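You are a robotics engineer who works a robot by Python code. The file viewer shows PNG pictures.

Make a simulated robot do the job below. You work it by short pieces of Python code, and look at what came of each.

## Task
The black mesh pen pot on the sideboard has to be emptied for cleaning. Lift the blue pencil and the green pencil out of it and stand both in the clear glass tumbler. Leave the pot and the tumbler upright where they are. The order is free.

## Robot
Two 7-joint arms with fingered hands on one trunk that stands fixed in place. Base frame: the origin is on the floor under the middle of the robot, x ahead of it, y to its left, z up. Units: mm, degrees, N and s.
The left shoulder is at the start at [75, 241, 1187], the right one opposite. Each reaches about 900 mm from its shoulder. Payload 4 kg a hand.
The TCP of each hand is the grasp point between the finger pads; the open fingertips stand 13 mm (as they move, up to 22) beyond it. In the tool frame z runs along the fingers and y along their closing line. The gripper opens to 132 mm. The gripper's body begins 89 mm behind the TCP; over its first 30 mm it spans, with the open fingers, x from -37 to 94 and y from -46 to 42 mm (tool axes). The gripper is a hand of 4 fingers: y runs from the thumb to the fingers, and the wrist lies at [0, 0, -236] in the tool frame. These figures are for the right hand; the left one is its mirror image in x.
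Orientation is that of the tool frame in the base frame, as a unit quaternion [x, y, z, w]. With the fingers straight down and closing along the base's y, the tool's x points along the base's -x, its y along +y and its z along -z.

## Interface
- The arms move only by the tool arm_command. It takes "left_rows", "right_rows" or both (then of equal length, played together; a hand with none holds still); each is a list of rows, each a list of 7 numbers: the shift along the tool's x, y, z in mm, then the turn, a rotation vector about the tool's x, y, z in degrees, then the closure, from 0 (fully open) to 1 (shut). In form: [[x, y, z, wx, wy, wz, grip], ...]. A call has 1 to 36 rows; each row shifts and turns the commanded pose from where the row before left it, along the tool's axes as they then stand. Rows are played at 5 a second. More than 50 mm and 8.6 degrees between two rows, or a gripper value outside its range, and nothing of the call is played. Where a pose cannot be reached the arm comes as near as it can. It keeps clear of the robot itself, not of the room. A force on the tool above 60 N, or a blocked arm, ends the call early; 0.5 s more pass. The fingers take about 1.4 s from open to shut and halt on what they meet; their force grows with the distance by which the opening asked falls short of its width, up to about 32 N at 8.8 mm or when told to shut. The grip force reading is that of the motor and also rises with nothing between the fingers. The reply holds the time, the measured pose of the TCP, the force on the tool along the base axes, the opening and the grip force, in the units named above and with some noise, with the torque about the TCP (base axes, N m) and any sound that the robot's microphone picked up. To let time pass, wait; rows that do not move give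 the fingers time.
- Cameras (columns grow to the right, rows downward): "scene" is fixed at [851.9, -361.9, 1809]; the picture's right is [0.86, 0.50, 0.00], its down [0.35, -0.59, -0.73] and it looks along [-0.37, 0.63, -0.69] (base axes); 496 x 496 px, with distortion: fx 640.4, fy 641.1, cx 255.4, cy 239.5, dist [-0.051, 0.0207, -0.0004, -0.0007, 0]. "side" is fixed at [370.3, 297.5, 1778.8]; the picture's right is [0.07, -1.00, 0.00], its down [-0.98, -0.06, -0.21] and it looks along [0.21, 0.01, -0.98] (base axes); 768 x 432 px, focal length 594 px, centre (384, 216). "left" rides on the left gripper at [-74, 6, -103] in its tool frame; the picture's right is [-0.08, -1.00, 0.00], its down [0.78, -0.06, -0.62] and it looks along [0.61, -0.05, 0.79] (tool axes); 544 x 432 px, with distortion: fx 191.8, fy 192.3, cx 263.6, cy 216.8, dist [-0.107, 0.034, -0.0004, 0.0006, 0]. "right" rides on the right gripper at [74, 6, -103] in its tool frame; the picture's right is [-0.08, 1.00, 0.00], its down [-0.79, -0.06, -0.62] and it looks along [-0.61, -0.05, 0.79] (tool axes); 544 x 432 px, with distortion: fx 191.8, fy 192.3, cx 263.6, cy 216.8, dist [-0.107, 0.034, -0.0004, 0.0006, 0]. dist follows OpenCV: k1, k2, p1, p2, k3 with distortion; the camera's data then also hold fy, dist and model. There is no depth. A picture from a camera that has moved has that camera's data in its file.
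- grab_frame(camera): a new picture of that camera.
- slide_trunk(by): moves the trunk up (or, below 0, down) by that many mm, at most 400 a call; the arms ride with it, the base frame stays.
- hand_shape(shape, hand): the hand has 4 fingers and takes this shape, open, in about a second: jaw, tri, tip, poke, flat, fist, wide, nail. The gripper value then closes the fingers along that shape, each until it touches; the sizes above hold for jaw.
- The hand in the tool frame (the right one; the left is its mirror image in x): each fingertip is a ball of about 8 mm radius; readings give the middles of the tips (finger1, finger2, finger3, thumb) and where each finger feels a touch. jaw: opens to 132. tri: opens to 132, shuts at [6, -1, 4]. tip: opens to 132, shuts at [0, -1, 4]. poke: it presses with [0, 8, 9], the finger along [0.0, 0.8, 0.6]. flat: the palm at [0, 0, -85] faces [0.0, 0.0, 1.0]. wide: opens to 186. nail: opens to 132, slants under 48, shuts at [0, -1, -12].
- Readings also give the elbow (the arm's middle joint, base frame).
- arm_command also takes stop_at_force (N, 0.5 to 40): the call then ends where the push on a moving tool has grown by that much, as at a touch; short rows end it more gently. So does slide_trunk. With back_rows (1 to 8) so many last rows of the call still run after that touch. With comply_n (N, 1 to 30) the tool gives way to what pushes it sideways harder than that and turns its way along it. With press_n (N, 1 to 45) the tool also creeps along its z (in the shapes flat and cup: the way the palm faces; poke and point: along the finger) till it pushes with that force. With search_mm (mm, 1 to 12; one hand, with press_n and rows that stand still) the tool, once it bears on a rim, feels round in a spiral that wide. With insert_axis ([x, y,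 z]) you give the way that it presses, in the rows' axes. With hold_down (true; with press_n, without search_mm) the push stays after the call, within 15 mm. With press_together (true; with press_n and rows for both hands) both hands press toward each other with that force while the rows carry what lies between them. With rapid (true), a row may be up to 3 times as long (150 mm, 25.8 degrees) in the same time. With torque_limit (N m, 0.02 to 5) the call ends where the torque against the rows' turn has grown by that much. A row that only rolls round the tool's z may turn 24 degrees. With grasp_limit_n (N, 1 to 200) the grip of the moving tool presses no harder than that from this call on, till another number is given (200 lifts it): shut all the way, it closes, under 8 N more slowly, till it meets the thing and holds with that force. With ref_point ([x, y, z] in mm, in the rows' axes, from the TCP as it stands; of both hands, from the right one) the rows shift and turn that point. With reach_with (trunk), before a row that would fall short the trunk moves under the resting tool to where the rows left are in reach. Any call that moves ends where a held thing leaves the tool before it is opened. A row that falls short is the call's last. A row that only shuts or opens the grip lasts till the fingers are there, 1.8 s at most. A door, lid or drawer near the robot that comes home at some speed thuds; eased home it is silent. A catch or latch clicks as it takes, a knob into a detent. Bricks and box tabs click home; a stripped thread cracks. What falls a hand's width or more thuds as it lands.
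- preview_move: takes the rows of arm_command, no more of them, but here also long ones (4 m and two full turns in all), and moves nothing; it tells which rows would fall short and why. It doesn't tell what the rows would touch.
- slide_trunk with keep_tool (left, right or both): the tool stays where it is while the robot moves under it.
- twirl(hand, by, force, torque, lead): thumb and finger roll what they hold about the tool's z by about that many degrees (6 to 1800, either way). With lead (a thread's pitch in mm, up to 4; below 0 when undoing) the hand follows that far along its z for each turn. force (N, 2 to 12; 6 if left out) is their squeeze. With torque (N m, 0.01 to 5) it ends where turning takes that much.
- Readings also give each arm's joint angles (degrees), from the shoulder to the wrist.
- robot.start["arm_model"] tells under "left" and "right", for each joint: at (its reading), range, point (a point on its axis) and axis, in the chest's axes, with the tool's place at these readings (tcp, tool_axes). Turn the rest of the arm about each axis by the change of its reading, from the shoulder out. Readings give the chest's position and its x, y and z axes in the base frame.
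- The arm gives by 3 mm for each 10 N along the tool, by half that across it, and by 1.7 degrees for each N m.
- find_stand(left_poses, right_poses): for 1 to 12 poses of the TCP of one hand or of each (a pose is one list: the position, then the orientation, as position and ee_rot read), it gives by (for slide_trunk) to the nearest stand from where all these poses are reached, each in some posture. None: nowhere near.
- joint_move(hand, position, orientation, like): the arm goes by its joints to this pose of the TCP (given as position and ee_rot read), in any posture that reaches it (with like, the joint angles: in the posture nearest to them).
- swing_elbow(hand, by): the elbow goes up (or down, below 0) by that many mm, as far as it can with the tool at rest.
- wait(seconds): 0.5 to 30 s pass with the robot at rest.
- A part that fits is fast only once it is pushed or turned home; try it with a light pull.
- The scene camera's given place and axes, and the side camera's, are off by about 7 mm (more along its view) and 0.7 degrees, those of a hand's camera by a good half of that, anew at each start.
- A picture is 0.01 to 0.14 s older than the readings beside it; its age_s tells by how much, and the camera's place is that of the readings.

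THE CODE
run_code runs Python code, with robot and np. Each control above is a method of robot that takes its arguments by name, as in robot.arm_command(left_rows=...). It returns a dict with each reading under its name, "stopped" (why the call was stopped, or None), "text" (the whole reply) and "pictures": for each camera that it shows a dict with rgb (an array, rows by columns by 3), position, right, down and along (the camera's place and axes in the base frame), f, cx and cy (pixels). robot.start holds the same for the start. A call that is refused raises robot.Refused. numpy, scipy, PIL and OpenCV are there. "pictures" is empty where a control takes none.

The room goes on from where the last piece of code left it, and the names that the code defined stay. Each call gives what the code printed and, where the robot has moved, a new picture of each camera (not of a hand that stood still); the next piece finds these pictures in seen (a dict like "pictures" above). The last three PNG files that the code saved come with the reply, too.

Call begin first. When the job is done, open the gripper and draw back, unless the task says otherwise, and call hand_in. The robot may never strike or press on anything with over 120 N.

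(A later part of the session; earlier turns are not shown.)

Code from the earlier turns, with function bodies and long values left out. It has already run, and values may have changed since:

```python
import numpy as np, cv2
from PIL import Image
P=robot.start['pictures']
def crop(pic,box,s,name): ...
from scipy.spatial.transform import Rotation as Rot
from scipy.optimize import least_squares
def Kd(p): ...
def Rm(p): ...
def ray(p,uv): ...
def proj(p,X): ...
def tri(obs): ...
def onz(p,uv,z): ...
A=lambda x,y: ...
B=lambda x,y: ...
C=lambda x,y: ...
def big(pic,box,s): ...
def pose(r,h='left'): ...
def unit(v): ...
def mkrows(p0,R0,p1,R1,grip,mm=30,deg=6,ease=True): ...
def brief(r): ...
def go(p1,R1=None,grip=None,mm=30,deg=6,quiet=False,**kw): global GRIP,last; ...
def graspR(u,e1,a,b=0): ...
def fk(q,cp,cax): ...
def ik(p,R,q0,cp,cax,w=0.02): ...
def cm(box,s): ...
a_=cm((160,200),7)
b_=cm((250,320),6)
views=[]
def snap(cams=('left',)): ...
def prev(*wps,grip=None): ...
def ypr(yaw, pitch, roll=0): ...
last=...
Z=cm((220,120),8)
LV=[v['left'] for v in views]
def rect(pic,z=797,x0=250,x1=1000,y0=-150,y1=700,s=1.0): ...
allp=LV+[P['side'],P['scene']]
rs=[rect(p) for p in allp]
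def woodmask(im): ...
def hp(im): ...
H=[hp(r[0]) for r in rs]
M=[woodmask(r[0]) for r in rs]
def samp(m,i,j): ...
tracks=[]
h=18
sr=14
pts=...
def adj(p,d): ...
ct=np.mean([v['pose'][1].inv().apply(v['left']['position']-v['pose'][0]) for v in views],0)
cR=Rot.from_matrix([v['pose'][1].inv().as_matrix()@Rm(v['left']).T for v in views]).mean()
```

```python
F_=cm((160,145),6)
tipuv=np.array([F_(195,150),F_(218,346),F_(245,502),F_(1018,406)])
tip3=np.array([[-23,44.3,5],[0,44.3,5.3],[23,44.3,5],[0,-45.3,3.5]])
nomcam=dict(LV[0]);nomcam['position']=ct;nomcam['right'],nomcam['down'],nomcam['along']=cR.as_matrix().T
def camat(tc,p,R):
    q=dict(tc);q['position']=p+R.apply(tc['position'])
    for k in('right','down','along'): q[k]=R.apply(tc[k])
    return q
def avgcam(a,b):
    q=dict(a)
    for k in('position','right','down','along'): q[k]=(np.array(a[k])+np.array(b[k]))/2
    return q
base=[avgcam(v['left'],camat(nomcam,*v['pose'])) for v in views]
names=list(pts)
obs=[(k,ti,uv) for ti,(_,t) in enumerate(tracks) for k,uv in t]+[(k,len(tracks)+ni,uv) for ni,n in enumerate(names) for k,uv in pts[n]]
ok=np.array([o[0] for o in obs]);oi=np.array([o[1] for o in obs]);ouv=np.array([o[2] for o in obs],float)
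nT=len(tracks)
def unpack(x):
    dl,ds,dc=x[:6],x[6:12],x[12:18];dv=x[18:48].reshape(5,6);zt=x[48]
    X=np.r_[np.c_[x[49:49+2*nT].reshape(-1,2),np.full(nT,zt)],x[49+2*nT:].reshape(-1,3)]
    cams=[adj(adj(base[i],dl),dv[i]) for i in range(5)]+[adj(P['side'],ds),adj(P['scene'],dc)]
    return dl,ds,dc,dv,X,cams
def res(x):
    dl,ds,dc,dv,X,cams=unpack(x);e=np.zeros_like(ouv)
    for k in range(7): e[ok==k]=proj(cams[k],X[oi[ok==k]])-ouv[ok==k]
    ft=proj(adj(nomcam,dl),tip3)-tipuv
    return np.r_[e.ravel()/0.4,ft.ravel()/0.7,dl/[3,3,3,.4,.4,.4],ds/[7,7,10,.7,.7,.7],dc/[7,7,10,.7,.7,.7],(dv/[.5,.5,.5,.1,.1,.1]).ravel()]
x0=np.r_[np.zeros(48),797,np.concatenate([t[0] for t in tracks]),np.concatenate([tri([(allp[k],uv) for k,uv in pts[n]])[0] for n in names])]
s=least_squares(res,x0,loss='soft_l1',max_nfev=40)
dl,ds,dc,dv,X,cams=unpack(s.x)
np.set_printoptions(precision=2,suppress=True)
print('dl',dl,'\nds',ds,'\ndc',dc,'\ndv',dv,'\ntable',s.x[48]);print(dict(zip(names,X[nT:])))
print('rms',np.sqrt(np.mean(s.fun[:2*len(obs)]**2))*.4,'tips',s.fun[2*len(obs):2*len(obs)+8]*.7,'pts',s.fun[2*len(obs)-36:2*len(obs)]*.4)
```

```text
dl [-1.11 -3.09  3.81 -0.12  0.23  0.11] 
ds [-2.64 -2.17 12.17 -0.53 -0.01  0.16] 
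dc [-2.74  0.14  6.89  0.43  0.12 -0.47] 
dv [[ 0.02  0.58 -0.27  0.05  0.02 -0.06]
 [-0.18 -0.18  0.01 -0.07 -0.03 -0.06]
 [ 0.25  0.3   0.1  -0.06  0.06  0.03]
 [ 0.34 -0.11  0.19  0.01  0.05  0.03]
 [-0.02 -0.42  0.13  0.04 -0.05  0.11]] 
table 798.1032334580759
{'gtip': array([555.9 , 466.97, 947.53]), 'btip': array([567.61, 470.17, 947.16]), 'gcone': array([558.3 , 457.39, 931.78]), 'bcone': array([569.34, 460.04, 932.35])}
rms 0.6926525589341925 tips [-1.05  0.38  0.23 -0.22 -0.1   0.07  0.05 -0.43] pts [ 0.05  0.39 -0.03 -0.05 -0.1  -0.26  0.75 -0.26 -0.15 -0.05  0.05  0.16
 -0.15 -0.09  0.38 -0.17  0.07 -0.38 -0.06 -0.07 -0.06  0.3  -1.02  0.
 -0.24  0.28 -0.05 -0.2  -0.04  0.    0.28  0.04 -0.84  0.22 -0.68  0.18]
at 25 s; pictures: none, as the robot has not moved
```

```python
TC=adj(nomcam,dl)
def fixL(v): return adj(avgcam(v['left'],camat(nomcam,*v['pose'])),dl)
def fixS(p): return adj(p,ds)
def fixC(p): return adj(p,dc)
from PIL import ImageDraw
def circ(c,r,n=72): t=np.linspace(0,2*np.pi,n);return np.c_[c[0]+r*np.cos(t),c[1]+r*np.sin(t),np.full(n,c[2])]
def over(cam,box,s,curves=(),dots=()):
    im=big(cam,box,s);d=ImageDraw.Draw(im)
    T=lambda X:(proj(cam,X)+.5-box[:2])*s-.5
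    for cv_,col in curves: d.line([tuple(p) for p in T(cv_)],fill=col,width=1)
    for X_,col in dots:
        for p in T(X_): d.ellipse([p[0]-3,p[1]-3,p[0]+3,p[1]+3],outline=col)
    return im
def fitcirc(obs,x0):
    def f(x):
        out=[]
        for k,uvs in obs:
            cu=proj(cams[k],circ(x[:3],x[3],1500))
            out+=[np.min(np.linalg.norm(cu-uv,axis=1)) for uv in np.array(uvs)]
        return out
    s=least_squares(f,x0,diff_step=1e-3);return s.x,np.max(s.fun)
potobs=[(2,[Z(*p) for p in[(640,78),(432,215),(907,320),(700,500),(810,145),(520,112)]]),(3,[Z(*p) for p in[(590,245),(873,520),(620,755),(350,520),(450,295),(780,325),(440,685)]]),(4,[Z(*p) for p in[(470,468),(755,745),(500,980),(207,700),(660,545),(680,910),(290,915)]]),(5,[B(*p) for p in[(215,470),(531,470),(373,313),(373,626)]])]
pot,e=fitcirc(potobs,[580,408,895,41]);print('pot',pot,e)
h2=lambda x,y:((x+.5)/2-.5,(y+.5)/2-.5)
globs=[(2,[h2(*p) for p in[(685,200),(744,248),(703,283),(642,233)]]),(3,[h2(*p) for p in[(722,272),(786,335),(740,381),(675,317)]]),(5,[B(*p) for p in[(579,291),(882,291),(730,146),(730,438)]]),(6,[A(*p) for p in[(181,650),(444,672),(330,767),(300,553)]])]
gl,e=fitcirc(globs,[635,317,895,39]);print('glass',gl,e)
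PT=dict(zip(names,X[nT:]))
gfoot=onz(cams[3],Z(645,683),804);bfoot=onz(cams[3],Z(640,640),804)
print(gfoot,bfoot,np.linalg.norm(gfoot-PT['gtip']),np.linalg.norm(bfoot-PT['btip']))
cur=[(circ(pot[:3],pot[3]),'yellow'),(circ(gl[:3],gl[3]),'cyan'),(circ([gl[0],gl[1],808],26),'cyan'),(np.linspace(gfoot,PT['gtip'],20),'red'),(np.linspace(bfoot,PT['btip'],20),'red')]
W=Image.new('RGB',(1600,1200))
W.paste(over(cams[3],(230,120,400,240),5,cur),(0,0));W.paste(over(cams[4],(220,130,370,250),5,cur),(850,0))
W.paste(over(cams[2],(230,95,400,215),5,cur),(0,600));W.paste(over(cams[5],(270,125,420,245),5,cur),(850,600));W.save('a.png')
over(cams[6],(290,240,400,410),6,cur).save('b.png')
```

```text
pot [576.89 408.55 895.62  39.88] 1.3931264495372728
glass [630.3  321.73 890.17  39.28] 0.5655690123086101
[579.17 380.14 804.  ] [588.01 382.85 804.  ] 169.35533991831252 168.92501549743486
at 25 s; pictures: a.png, b.png
```

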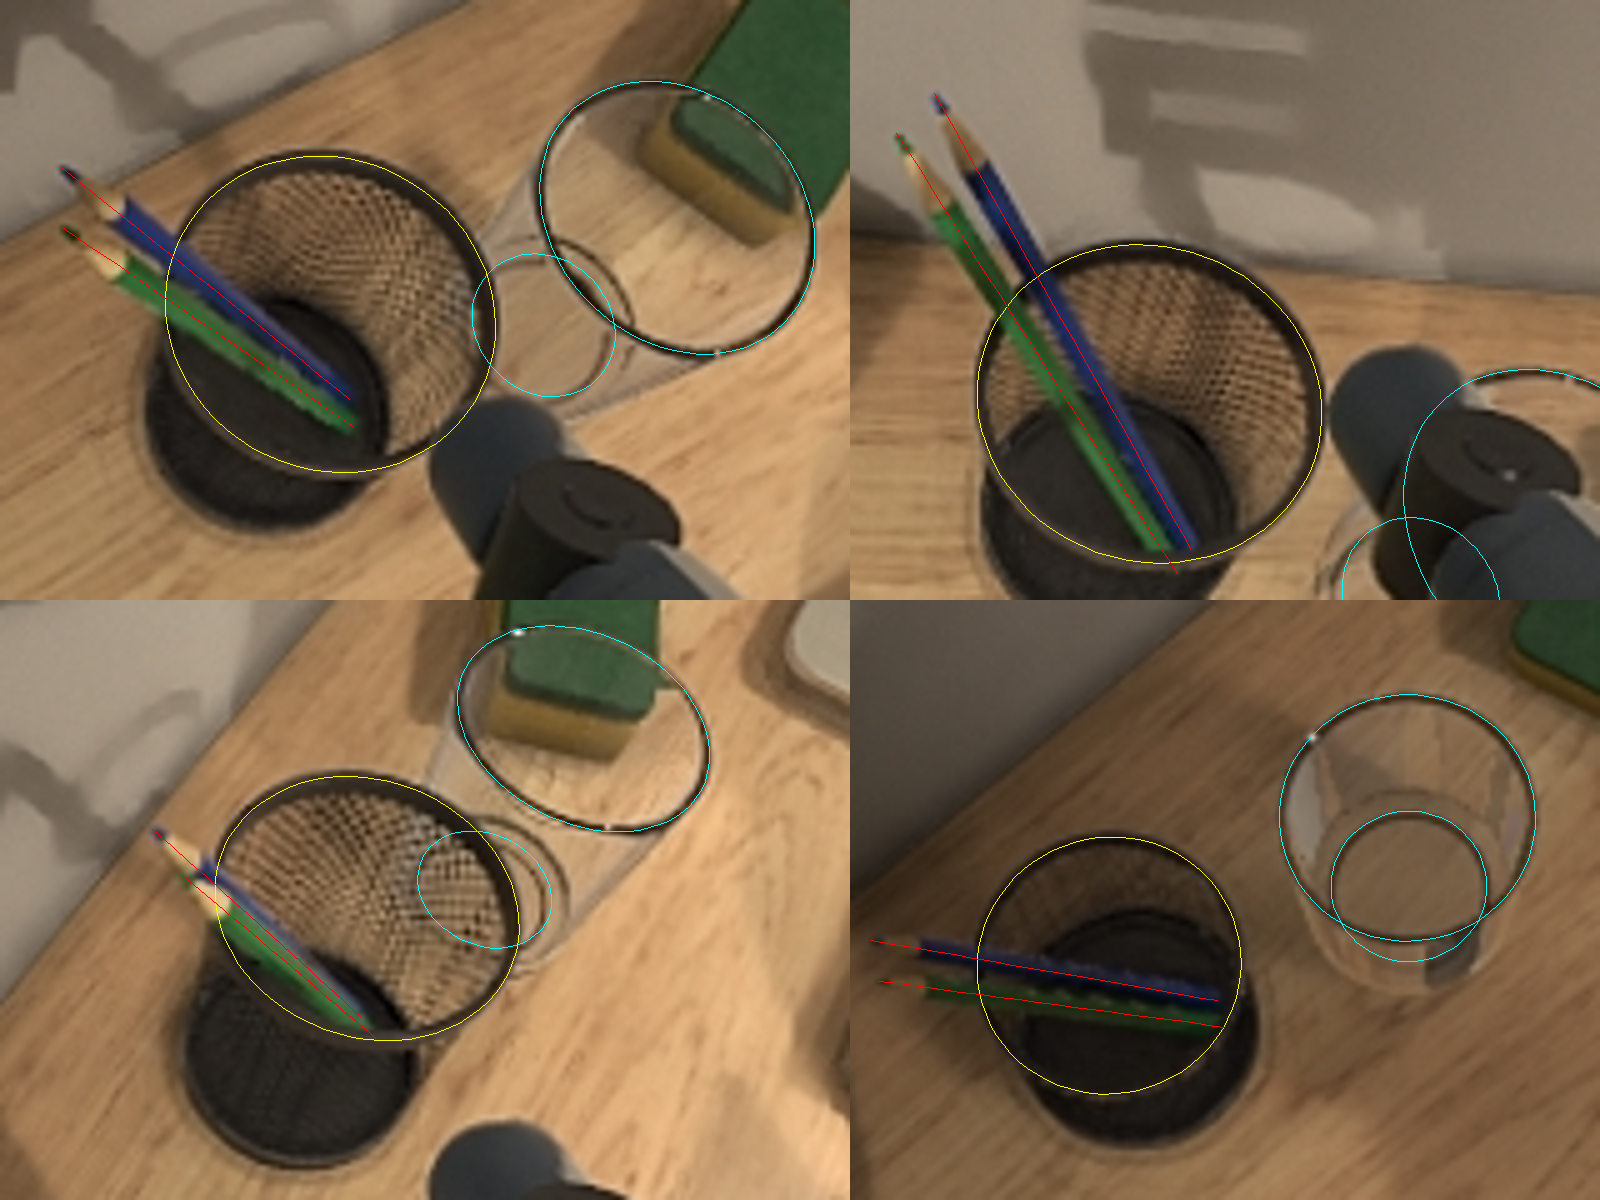

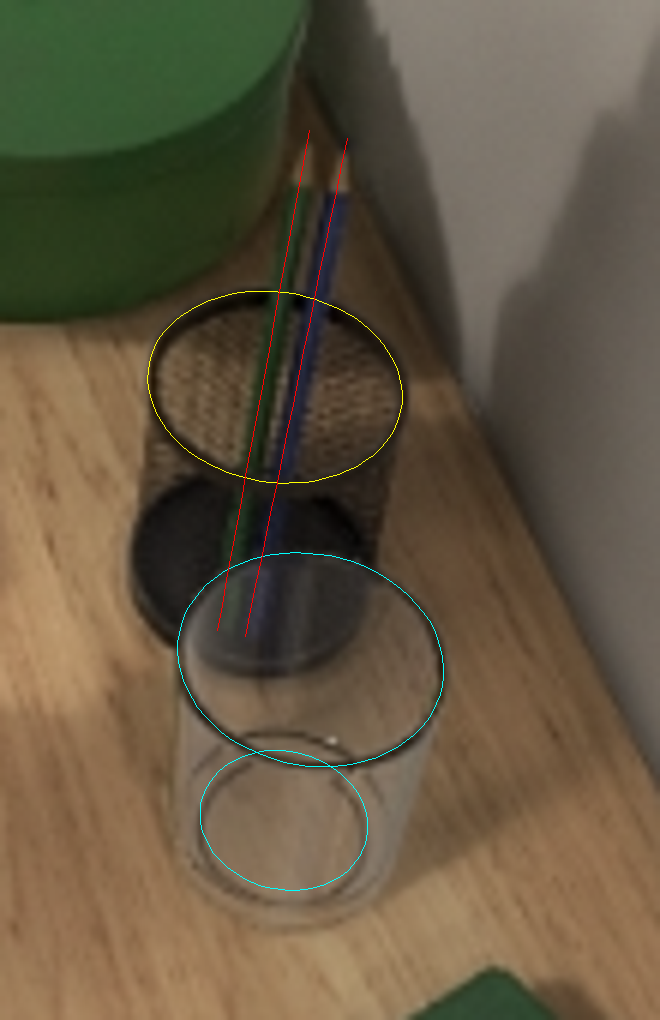

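```python
for k,uv in [(5,B(530,0)),(5,B(0,440)),(6,A(470,400)),(4,h2(680,372)),(4,h2(900,393)),(3,h2(700,215))]:
    w=onz(cams[k],uv,798);print('edge',w,w[0]+w[1])
tin,e=fitcirc([(5,[(148,303),(215,237),(213,371),(283,303)]),(2,[h2(*p) for p in[(440,455),(612,660),(560,515)]]),(4,[h2(*p) for p in[(230,294),(110,606),(60,350)]])],[408,558,875,102]);print('tin',tin,e)
print('panel',tri([(cams[6],a_(375,635)),(cams[5],b_(735,165))]),tri([(cams[6],a_(350,430)),(cams[5],b_(458,365))]))
GF=np.array([581,379,801.]);BF=np.array([590,382,801.])
ug=unit(PT['gtip']-GF);ub=unit(PT['btip']-BF)
def hand(gap):
    out=[]
    def seg(a,b,ra,rb,n=6,lab=''):
        for t in np.linspace(0,1,n): out.append((np.array(a)*(1-t)+np.array(b)*t,ra*(1-t)+rb*t,lab))
    for x,lab in((-23,'f1'),(0,'f2'),(23,'f3'),(0,'th')):
        g=gap if lab in('f2','th') or gap>8 else 0
        sg=-1 if lab=='th' else 1;y0=(-1+sg*(8+g/2))
        seg((x,y0,4.5),(x,y0+sg*18,-6),8,10.5,lab=lab);seg((x,y0+sg*18,-6),(x,y0+sg*36,-35),10.5,13,lab=lab);seg((x,y0+sg*36,-35),(x,sg*30,-90),13,14,lab=lab)
    seg((0,0,-110),(0,0,-150),52,52,lab='body');seg((0,0,-150),(0,0,-236),45,62,lab='wrist');seg((-74,6,-103),(-80,6,-115),25,25,lab='cam')
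    return out
def dcyl(p,c,r,top):
    dr=np.hypot(*(p[:2]-c[:2]))-r;dz=p[2]-top
    return np.hypot(max(dr,0),max(dz,0)) if max(dr,dz)>0 else max(dr,dz)
def dseg(p,a,b):
    t=np.clip((p-a)@(b-a)/((b-a)@(b-a)),0,1);return np.linalg.norm(p-a-t*(b-a))
def clear(p,R,gap,segs={}):
    o={}
    for c,r,lab in hand(gap):
        w=p+R.apply(c)
        ds_={'pot':dcyl(w,pot,41.5,897),'glass':dcyl(w,gl,41,891),'tin':dcyl(w,tin,tin[3],tin[2]+3),'wall':(1122-w[0]-w[1])*.707,'panel':dseg(w,np.array([358,318,895.]),np.array([305,383,895.]))-6}
        for k,(a,b) in segs.items(): ds_[k]=dseg(w,a,b)-3.7
        for k,d in ds_.items():
            if k not in o or d-r<o[k][0]: o[k]=(round(float(d-r),1),lab)
    return o
PIN=np.array([0,-1,4.])
for a in (5,15,25):
  for b in (35,45,55):
    s_=31;Gp=PT['gtip']-s_*ug;R=graspR(ug,PT['btip']-s_*ub-Gp,a,-b)
    if R.apply([0,0,1])[2]>graspR(ug,PT['btip']-s_*ub-Gp,a,0).apply([0,0,1])[2]: R=graspR(ug,PT['btip']-s_*ub-Gp,a,b)
    p=Gp-R.apply(PIN)
    print(a,b,R.apply([0,0,1]),clear(p,R,7.3,{'blue':(PT['btip'],BF)}));print('     open',clear(p,R,24,{'blue':(PT['btip'],BF)}))
```

```text
edge [740.08 386.68 798.  ] 1126.7528289899133
edge [600.86 525.13 798.  ] 1125.9911604606532
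edge [609.16 519.45 798.  ] 1128.610422967819
edge [738.03 388.58 798.  ] 1126.6026474727169
edge [906.61 216.49 798.  ] 1123.10093220989
edge [809.61 313.86 798.  ] 1123.4689333141303
tin [410.53 552.79 892.25  97.12] 2.8175996020476974
panel (array([361.72, 317.47, 897.62]), array([0.05, 0.05])) (array([311.89, 379.77, 897.75]), array([0.36, 0.36]))
5 35 [ 0.85 -0.   -0.53] {'pot': (-2.5, 'f3'), 'glass': (89.1, 'th'), 'tin': (13.1, 'f3'), 'wall': (48.3, 'f1'), 'panel': (107.5, 'wrist'), 'blue': (-2.5, 'f1')}
     open {'pot': (5.1, 'f3'), 'glass': (85.7, 'th'), 'tin': (4.1, 'f3'), 'wall': (44.4, 'f1'), 'panel': (107.5, 'wrist'), 'blue': (9.4, 'f1')}
5 45 [ 0.76 -0.11 -0.64] {'pot': (0.7, 'f3'), 'glass': (90.1, 'th'), 'tin': (14.6, 'f3'), 'wall': (39.1, 'cam'), 'panel': (145.0, 'body'), 'blue': (-1.5, 'f1')}
     open {'pot': (7.2, 'f3'), 'glass': (86.7, 'th'), 'tin': (3.8, 'f3'), 'wall': (39.1, 'cam'), 'panel': (145.0, 'body'), 'blue': (9.9, 'f1')}
5 55 [ 0.65 -0.21 -0.72] {'pot': (4.3, 'f3'), 'glass': (90.8, 'th'), 'tin': (17.0, 'f3'), 'wall': (16.4, 'cam'), 'panel': (168.5, 'body'), 'blue': (-0.1, 'f1')}
     open {'pot': (9.8, 'f3'), 'glass': (87.4, 'th'), 'tin': (6.4, 'f3'), 'wall': (16.4, 'cam'), 'panel': (168.5, 'body'), 'blue': (10.4, 'th')}
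15 35 [ 0.79  0.1  -0.6 ] {'pot': (-2.0, 'f3'), 'glass': (87.7, 'th'), 'tin': (19.5, 'f3'), 'wall': (51.0, 'f1'), 'panel': (119.1, 'wrist'), 'blue': (-0.4, 'f1')}
     open {'pot': (4.0, 'f3'), 'glass': (84.1, 'th'), 'tin': (7.8, 'f3'), 'wall': (49.1, 'f1'), 'panel': (119.1, 'wrist'), 'blue': (8.5, 'th')}
15 45 [ 0.71 -0.02 -0.7 ] {'pot': (1.1, 'f3'), 'glass': (88.8, 'th'), 'tin': (19.9, 'f3'), 'wall': (41.2, 'cam'), 'panel': (148.5, 'body'), 'blue': (0.5, 'f1')}
     open {'pot': (6.0, 'f3'), 'glass': (85.2, 'th'), 'tin': (8.2, 'f3'), 'wall': (41.2, 'cam'), 'panel': (148.5, 'body'), 'blue': (8.5, 'th')}
15 55 [ 0.61 -0.14 -0.78] {'pot': (4.7, 'f3'), 'glass': (89.7, 'th'), 'tin': (21.9, 'f3'), 'wall': (17.6, 'cam'), 'panel': (169.6, 'body'), 'blue': (1.8, 'f1')}
     open {'pot': (8.7, 'f3'), 'glass': (86.1, 'th'), 'tin': (10.8, 'f3'), 'wall': (17.6, 'cam'), 'panel': (169.6, 'body'), 'blue': (8.5, 'th')}
25 35 [ 0.71  0.2  -0.67] {'pot': (-0.9, 'f3'), 'glass': (86.8, 'th'), 'tin': (25.7, 'f2'), 'wall': (52.2, 'f1'), 'panel': (130.3, 'body'), 'blue': (0.5, 'th')}
     open {'pot': (2.6, 'f3'), 'glass': (83.3, 'th'), 'tin': (14.9, 'f3'), 'wall': (52.3, 'f1'), 'panel': (130.3, 'body'), 'blue': (6.5, 'th')}
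25 45 [ 0.64  0.06 -0.76] {'pot': (2.1, 'f3'), 'glass': (88.1, 'th'), 'tin': (27.2, 'f3'), 'wall': (42.7, 'cam'), 'panel': (153.5, 'body'), 'blue': (0.5, 'th')}
     open {'pot': (4.8, 'f3'), 'glass': (84.5, 'th'), 'tin': (15.4, 'f3'), 'wall': (42.7, 'cam'), 'panel': (153.5, 'body'), 'blue': (6.5, 'th')}
25 55 [ 0.56 -0.07 -0.83] {'pot': (5.5, 'f3'), 'glass': (89.1, 'th'), 'tin': (28.6, 'f3'), 'wall': (18.9, 'cam'), 'panel': (172.5, 'body'), 'blue': (0.6, 'th')}
     open {'pot': (7.7, 'f3'), 'glass': (85.6, 'th'), 'tin': (17.5, 'f3'), 'wall': (18.9, 'cam'), 'panel': (172.5, 'body'), 'blue': (6.5, 'th')}
at 25 s; pictures: none, as the robot has not moved
```

```python
def gR(u,e1,a,b):
    R=graspR(u,e1,a,b)
    return R if R.apply([0,0,1])[2]<graspR(u,e1,a,0).apply([0,0,1])[2] else graspR(u,e1,a,-b)
s_=30;Gp=PT['gtip']-s_*ug;RG=gR(ug,PT['btip']-s_*ub-Gp,25,50);pG=Gp-RG.apply(PIN)
print(pG,RG.as_matrix().T)
segs={'blue':(PT['btip'],BF),'green':(PT['gtip'],GF)}
def pathclear(wps,gap,segs,n=10):
    o={};p,R=pose(last)
    for p1,R1 in wps:
        for t in np.linspace(0,1,n):
            c=clear(p+(np.array(p1)-p)*t,R*Rot.from_rotvec((R.inv()*R1).as_rotvec()*t),gap,segs)
            for k,v in c.items():
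                if k not in o or v[0]<o[k][0]: o[k]=v
        p,R=np.array(p1,float),R1
    return o
pre=pG-RG.apply([0,0,45]);hi_=pre+[-15,-15,35]
print(pathclear([(hi_,RG),(pre,RG)],26,segs))
t=prev((hi_,RG),(pre,RG),(pG,RG))
if 'every row' in t:
    go(pose(last)[0],grip=0.8,quiet=True)
    go(hi_,RG,deg=4,quiet=True);go(pre,RG,mm=12)
    last=robot.wait(seconds=0.5);v=snap(('left','side','scene'))
    cur=[(np.linspace(GF,PT['gtip'],20),'red'),(np.linspace(BF,PT['btip'],20),'red'),(circ(pot[:3],pot[3]),'yellow')]
    p,R=v['pose']
    over(fixL(v),(190,130,350,270),7,cur,[(p+R.apply(v['tips']),'cyan'),(Gp,'white')]).save('a.png')
```

```text
[557.22 452.32 924.79] [[-0.49 -0.79 -0.37]
 [-0.63  0.62 -0.48]
 [ 0.6  -0.   -0.8 ]]
{'pot': (47.6, 'f3'), 'glass': (92.7, 'th'), 'tin': (40.4, 'f3'), 'wall': (49.9, 'cam'), 'panel': (117.6, 'body'), 'blue': (27.5, 'f1'), 'green': (18.6, 'f1')}
8 every row is in reach
stopped None t 30.6 pos [529.7, 451.1, 959.2] rot [-0.414, 0.853, -0.143, 0.284] F [-0.7, 0.4, 0.3] gap 26.5 gf 0.1
  joints [107.5, 73.1, 34.2, 106.9, 35.6, 26.6, 33.9] elbow [166.5, 562.7, 1347.2] tips [[-22.9, 21.3, 5.1], [-0.5, 20.4, 4.9], [23.1, 21.6, 5.9], [0.1, -23.2, 3.3]]
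at 31 s; pictures: scene, left, side, a.png
```

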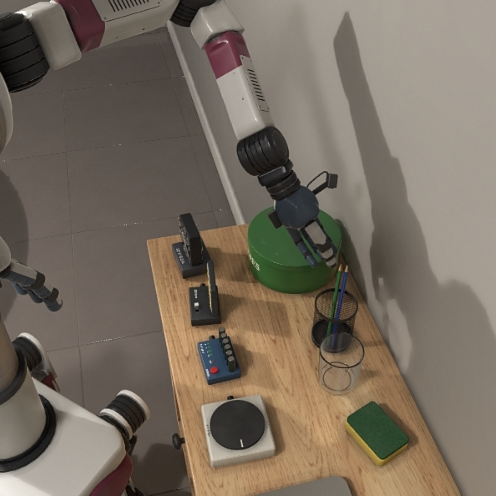

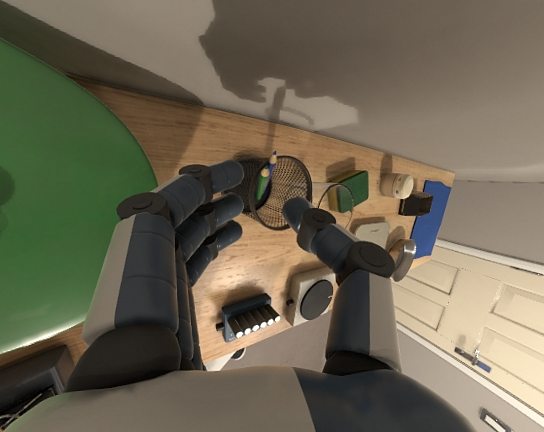

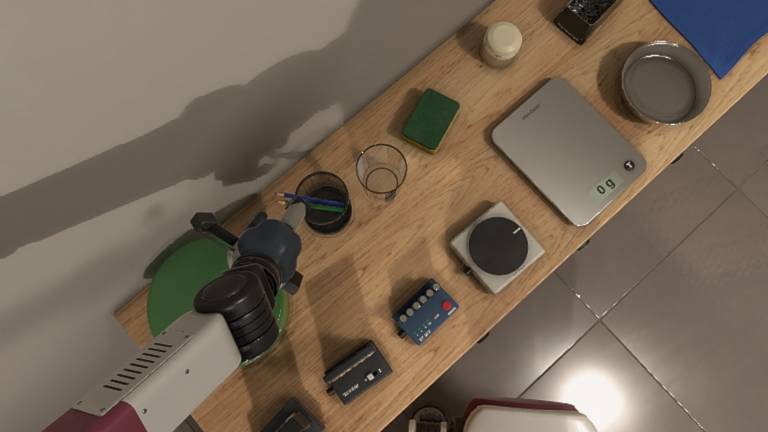

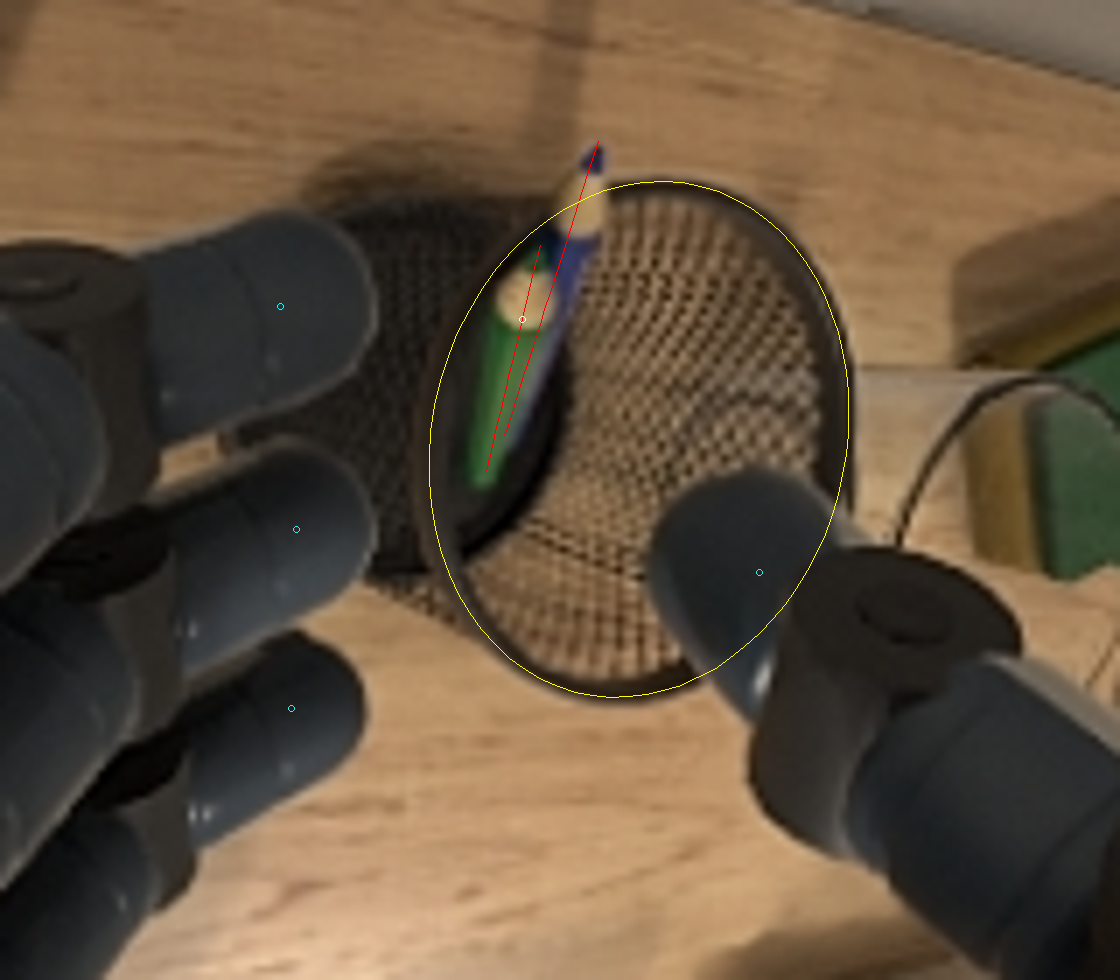

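```python
go(pG,RG,mm=5,stop_at_force=4)
last=robot.wait(seconds=0.5);brief(last);v=snap(('left','side','scene'))
p,R=v['pose'];print('target in tool',R.inv().apply(Gp-p))
over(fixL(v),(200,150,340,270),8,cur,[(p+R.apply(v['tips']),'cyan'),(Gp,'white')]).save('a.png')
big(v['scene'],(280,200,400,380),6).save('b.png')
```

```text
stopped None t 33.3 pos [557.2, 452.4, 926.7] rot [-0.412, 0.854, -0.138, 0.288] F [-0.3, -0.4, 0.2] gap 26.5 gf 0.1
  joints [97.6, 66.4, 39.1, 98.4, 30.1, 22.9, 41.9] elbow [205.9, 548.6, 1334.7] tips [[-22.9, 21.3, 5.1], [-0.5, 20.4, 4.9], [23.1, 21.6, 5.9], [0.1, -23.2, 3.3]]
stopped None t 33.8 pos [556.9, 452.4, 926.7] rot [-0.412, 0.854, -0.138, 0.288] F [1.3, -0.4, -0.5] gap 26.5 gf 0.1
  joints [97.6, 66.5, 39.1, 98.4, 30.1, 22.9, 41.9] elbow [205.9, 548.6, 1334.7] tips [[-22.9, 21.3, 5.1], [-0.5, 20.4, 4.9], [23.1, 21.6, 5.9], [0.1, -23.2, 3.3]]
target in tool [ 0.64 -0.35  5.71]
at 34 s; pictures: scene, left, side, a.png, b.png
```

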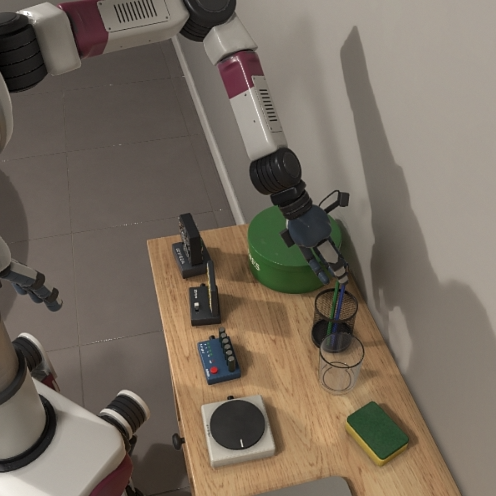

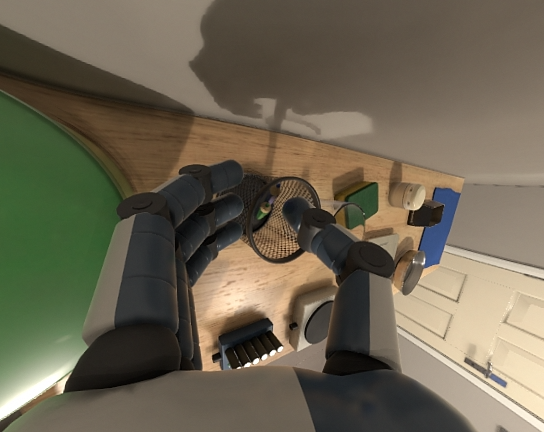

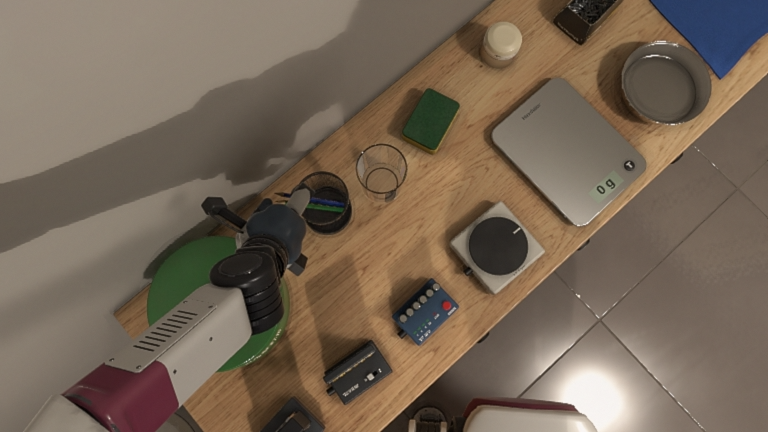

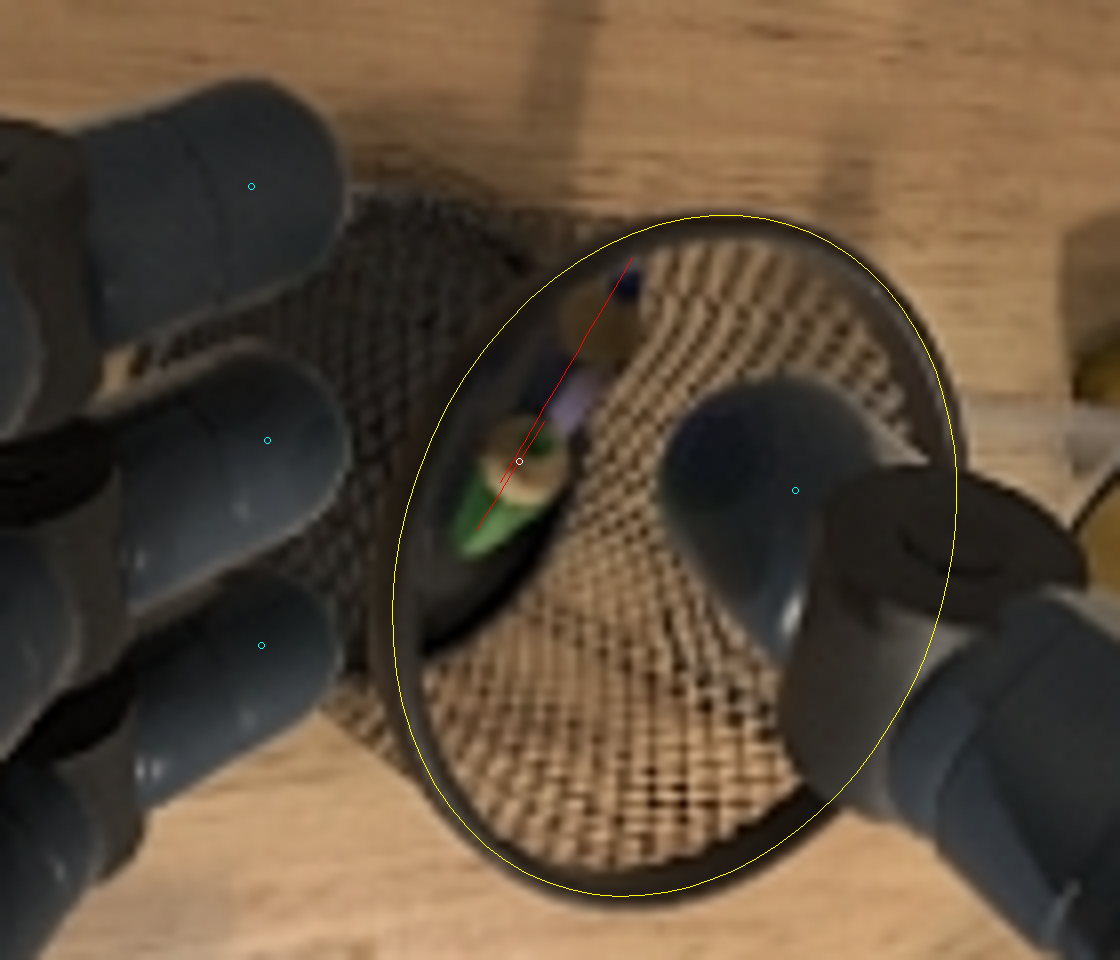

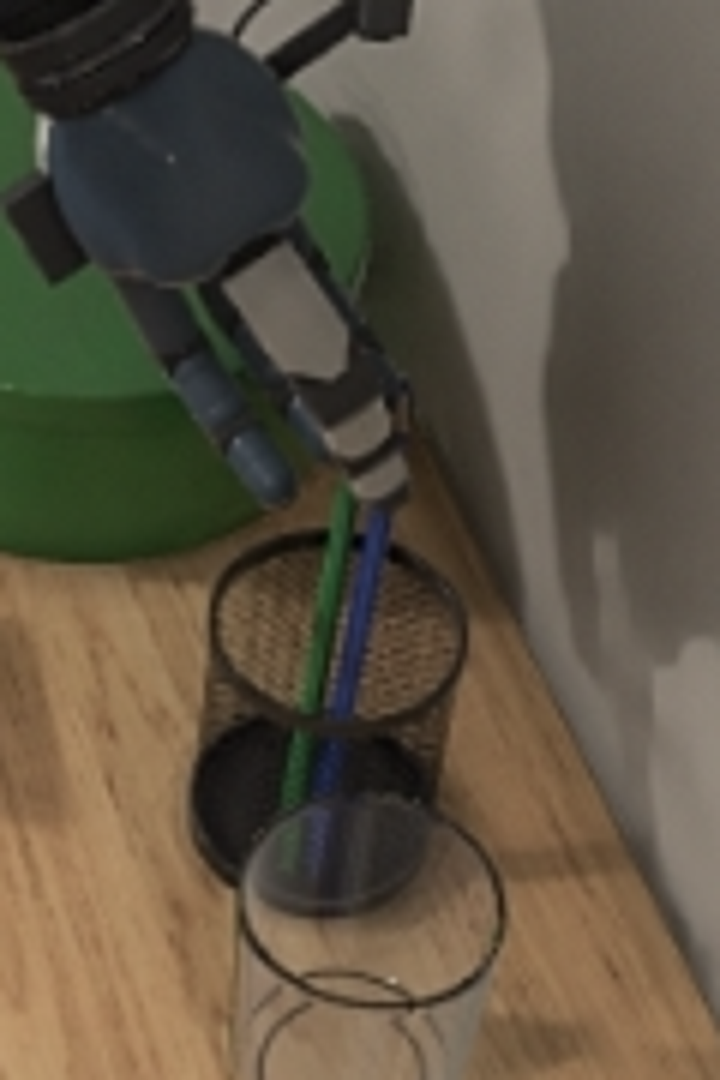

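```python
GRIP=1.0
last=robot.arm_command(left_rows=[[0,0,0,0,0,0,1.0]]*3,grasp_limit_n=7)
print(last['text']);v=snap(('left','side','scene'))
p,R=v['pose']
over(fixL(v),(200,150,340,270),8,cur,[(p+R.apply(v['tips']),'cyan'),(Gp,'white')]).save('a.png')
big(v['scene'],(280,200,400,380),6).save('b.png')
```

```text
time: 35.7
left_position: [556.8, 452.5, 926.7]
left_ee_rot: [-0.412, 0.854, -0.138, 0.288]
left_wrist_force: [0.0, 0.1, -0.6]
left_mean force: [-0.15, 0.1, 0.16]
left_torque: [0.03, -0.04, 0.01]
left_finger_gap: 2.5
left_finger_force: 7.6
left_shape: jaw
left_fingertips: [[-23.1, 5.5, 4.3], [-0.7, 10.3, 6.1], [22.6, 4.6, 4.1], [-0.5, -10.7, 2.9]]
left_touch: [-, [0.2, 3.6, 4.5], -, [-0.2, -2.6, 4.1]]
left_joint angles: [97.6, 66.5, 39.1, 98.4, 30.1, 22.9, 41.8]
left_elbow: [205.9, 548.6, 1334.7]
right_position: [414.5, -152.6, 1290.9]
right_ee_rot: [0.001, 1.0, 0.0, 0.001]
right_wrist_force: [0.2, -0.2, -0.7]
right_mean force: [-0.13, -0.07, 0.04]
right_torque: [-0.02, 0.01, 0.04]
right_finger_gap: 132.0
right_finger_force: 0.1
right_shape: jaw
right_fingertips: [[22.5, 73.9, 5.5], [-0.2, 73.9, 5.9], [-23.4, 74.0, 5.1], [-0.1, -75.3, 4.2]]
right_joint angles: [162.8, 16.4, 29.8, 112.1, -25.5, -62.6, -51.8]
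right_elbow: [175.5, -323.8, 1648.6]
left joints allow a turn about the tool's z of: [360.0, -160.0]
trunk travel left (down, up): [-350.0, 1.0]
chest position: [30.5, -0.8, 1337.9]
chest axes: [[1.0, 0.0, -0.0008], [0.0, 1.0, 0.0], [0.0008, 0.0, 1.0]]
at 36 s; pictures: scene, left, side, a.png, b.png
```

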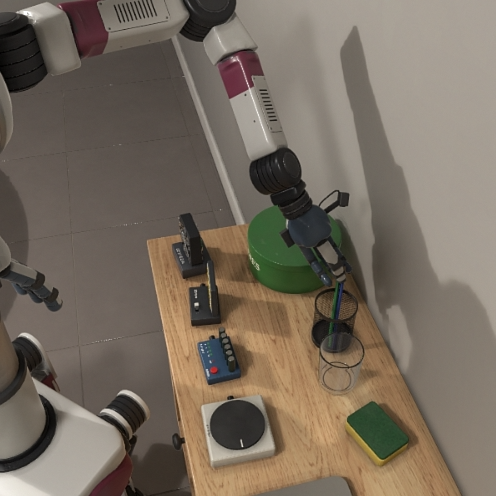

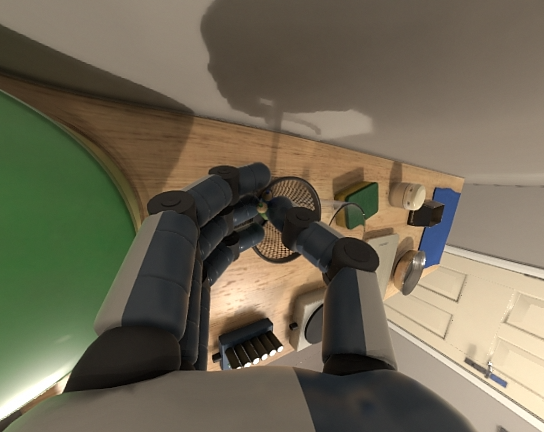

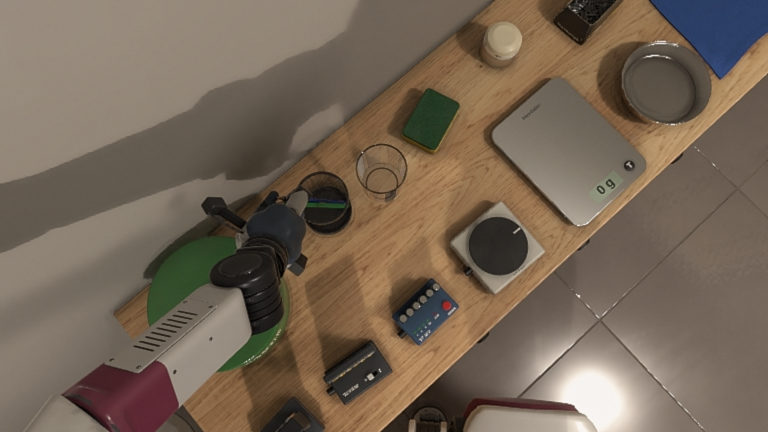

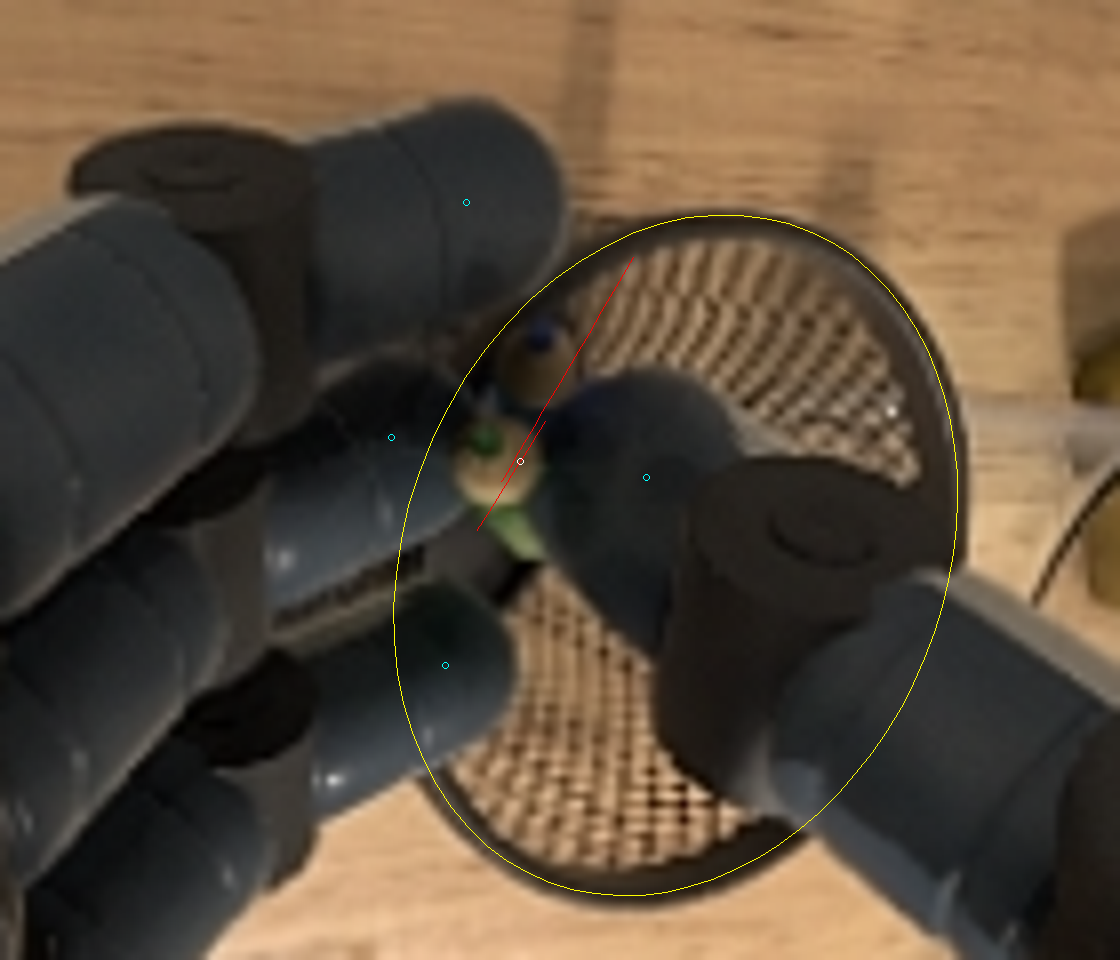

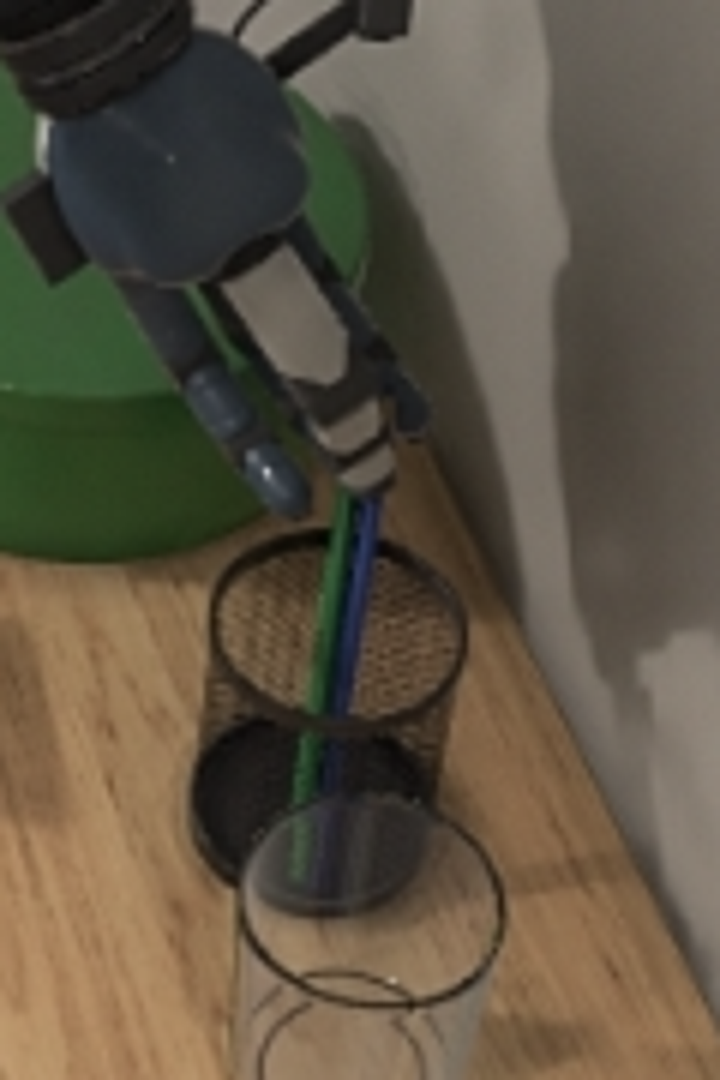

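```python
p,R=pose(last)
ax=unit(np.cross(ug,[0,0,1]))
def about(p,R,c,rot,shift):
    return c+rot.apply(p-c)+shift,rot*R
pin=p+R.apply([0,0.5,4.3])
p1,R1=about(p,R,pin,Rot.from_rotvec(ax*np.radians(3)),np.array([-2,3,25.]))
go(p1,R1,mm=5,stop_at_force=4)
v=snap(('left','side','scene'))
p,R=v['pose']
over(fixL(v),(200,150,340,270),8,cur,[(p+R.apply(v['tips']),'cyan')]).save('a.png')
big(v['scene'],(280,200,400,380),6).save('b.png')
big(v['side'],(260,140,420,250),6).save('c.png')
```

```text
stopped None t 37.4 pos [555.7, 455.7, 949.5] rot [-0.409, 0.857, -0.113, 0.291] F [-1.0, 0.3, 0.2] gap 2.1 gf 7.2
  joints [104.6, 66.7, 34.9, 101.7, 35.4, 27.3, 36.8] elbow [201.0, 550.0, 1351.5] tips [[-23.1, 5.5, 4.3], [-0.9, 9.6, 5.8], [22.9, 3.9, 4.5], [0.1, -12.1, 2.7]]
   left_touch: [-, [-0.3, 2.6, 5.5], -, [-0.4, -4.3, 3.6]]
at 37 s; pictures: scene, left, side, a.png, b.png, c.png
```

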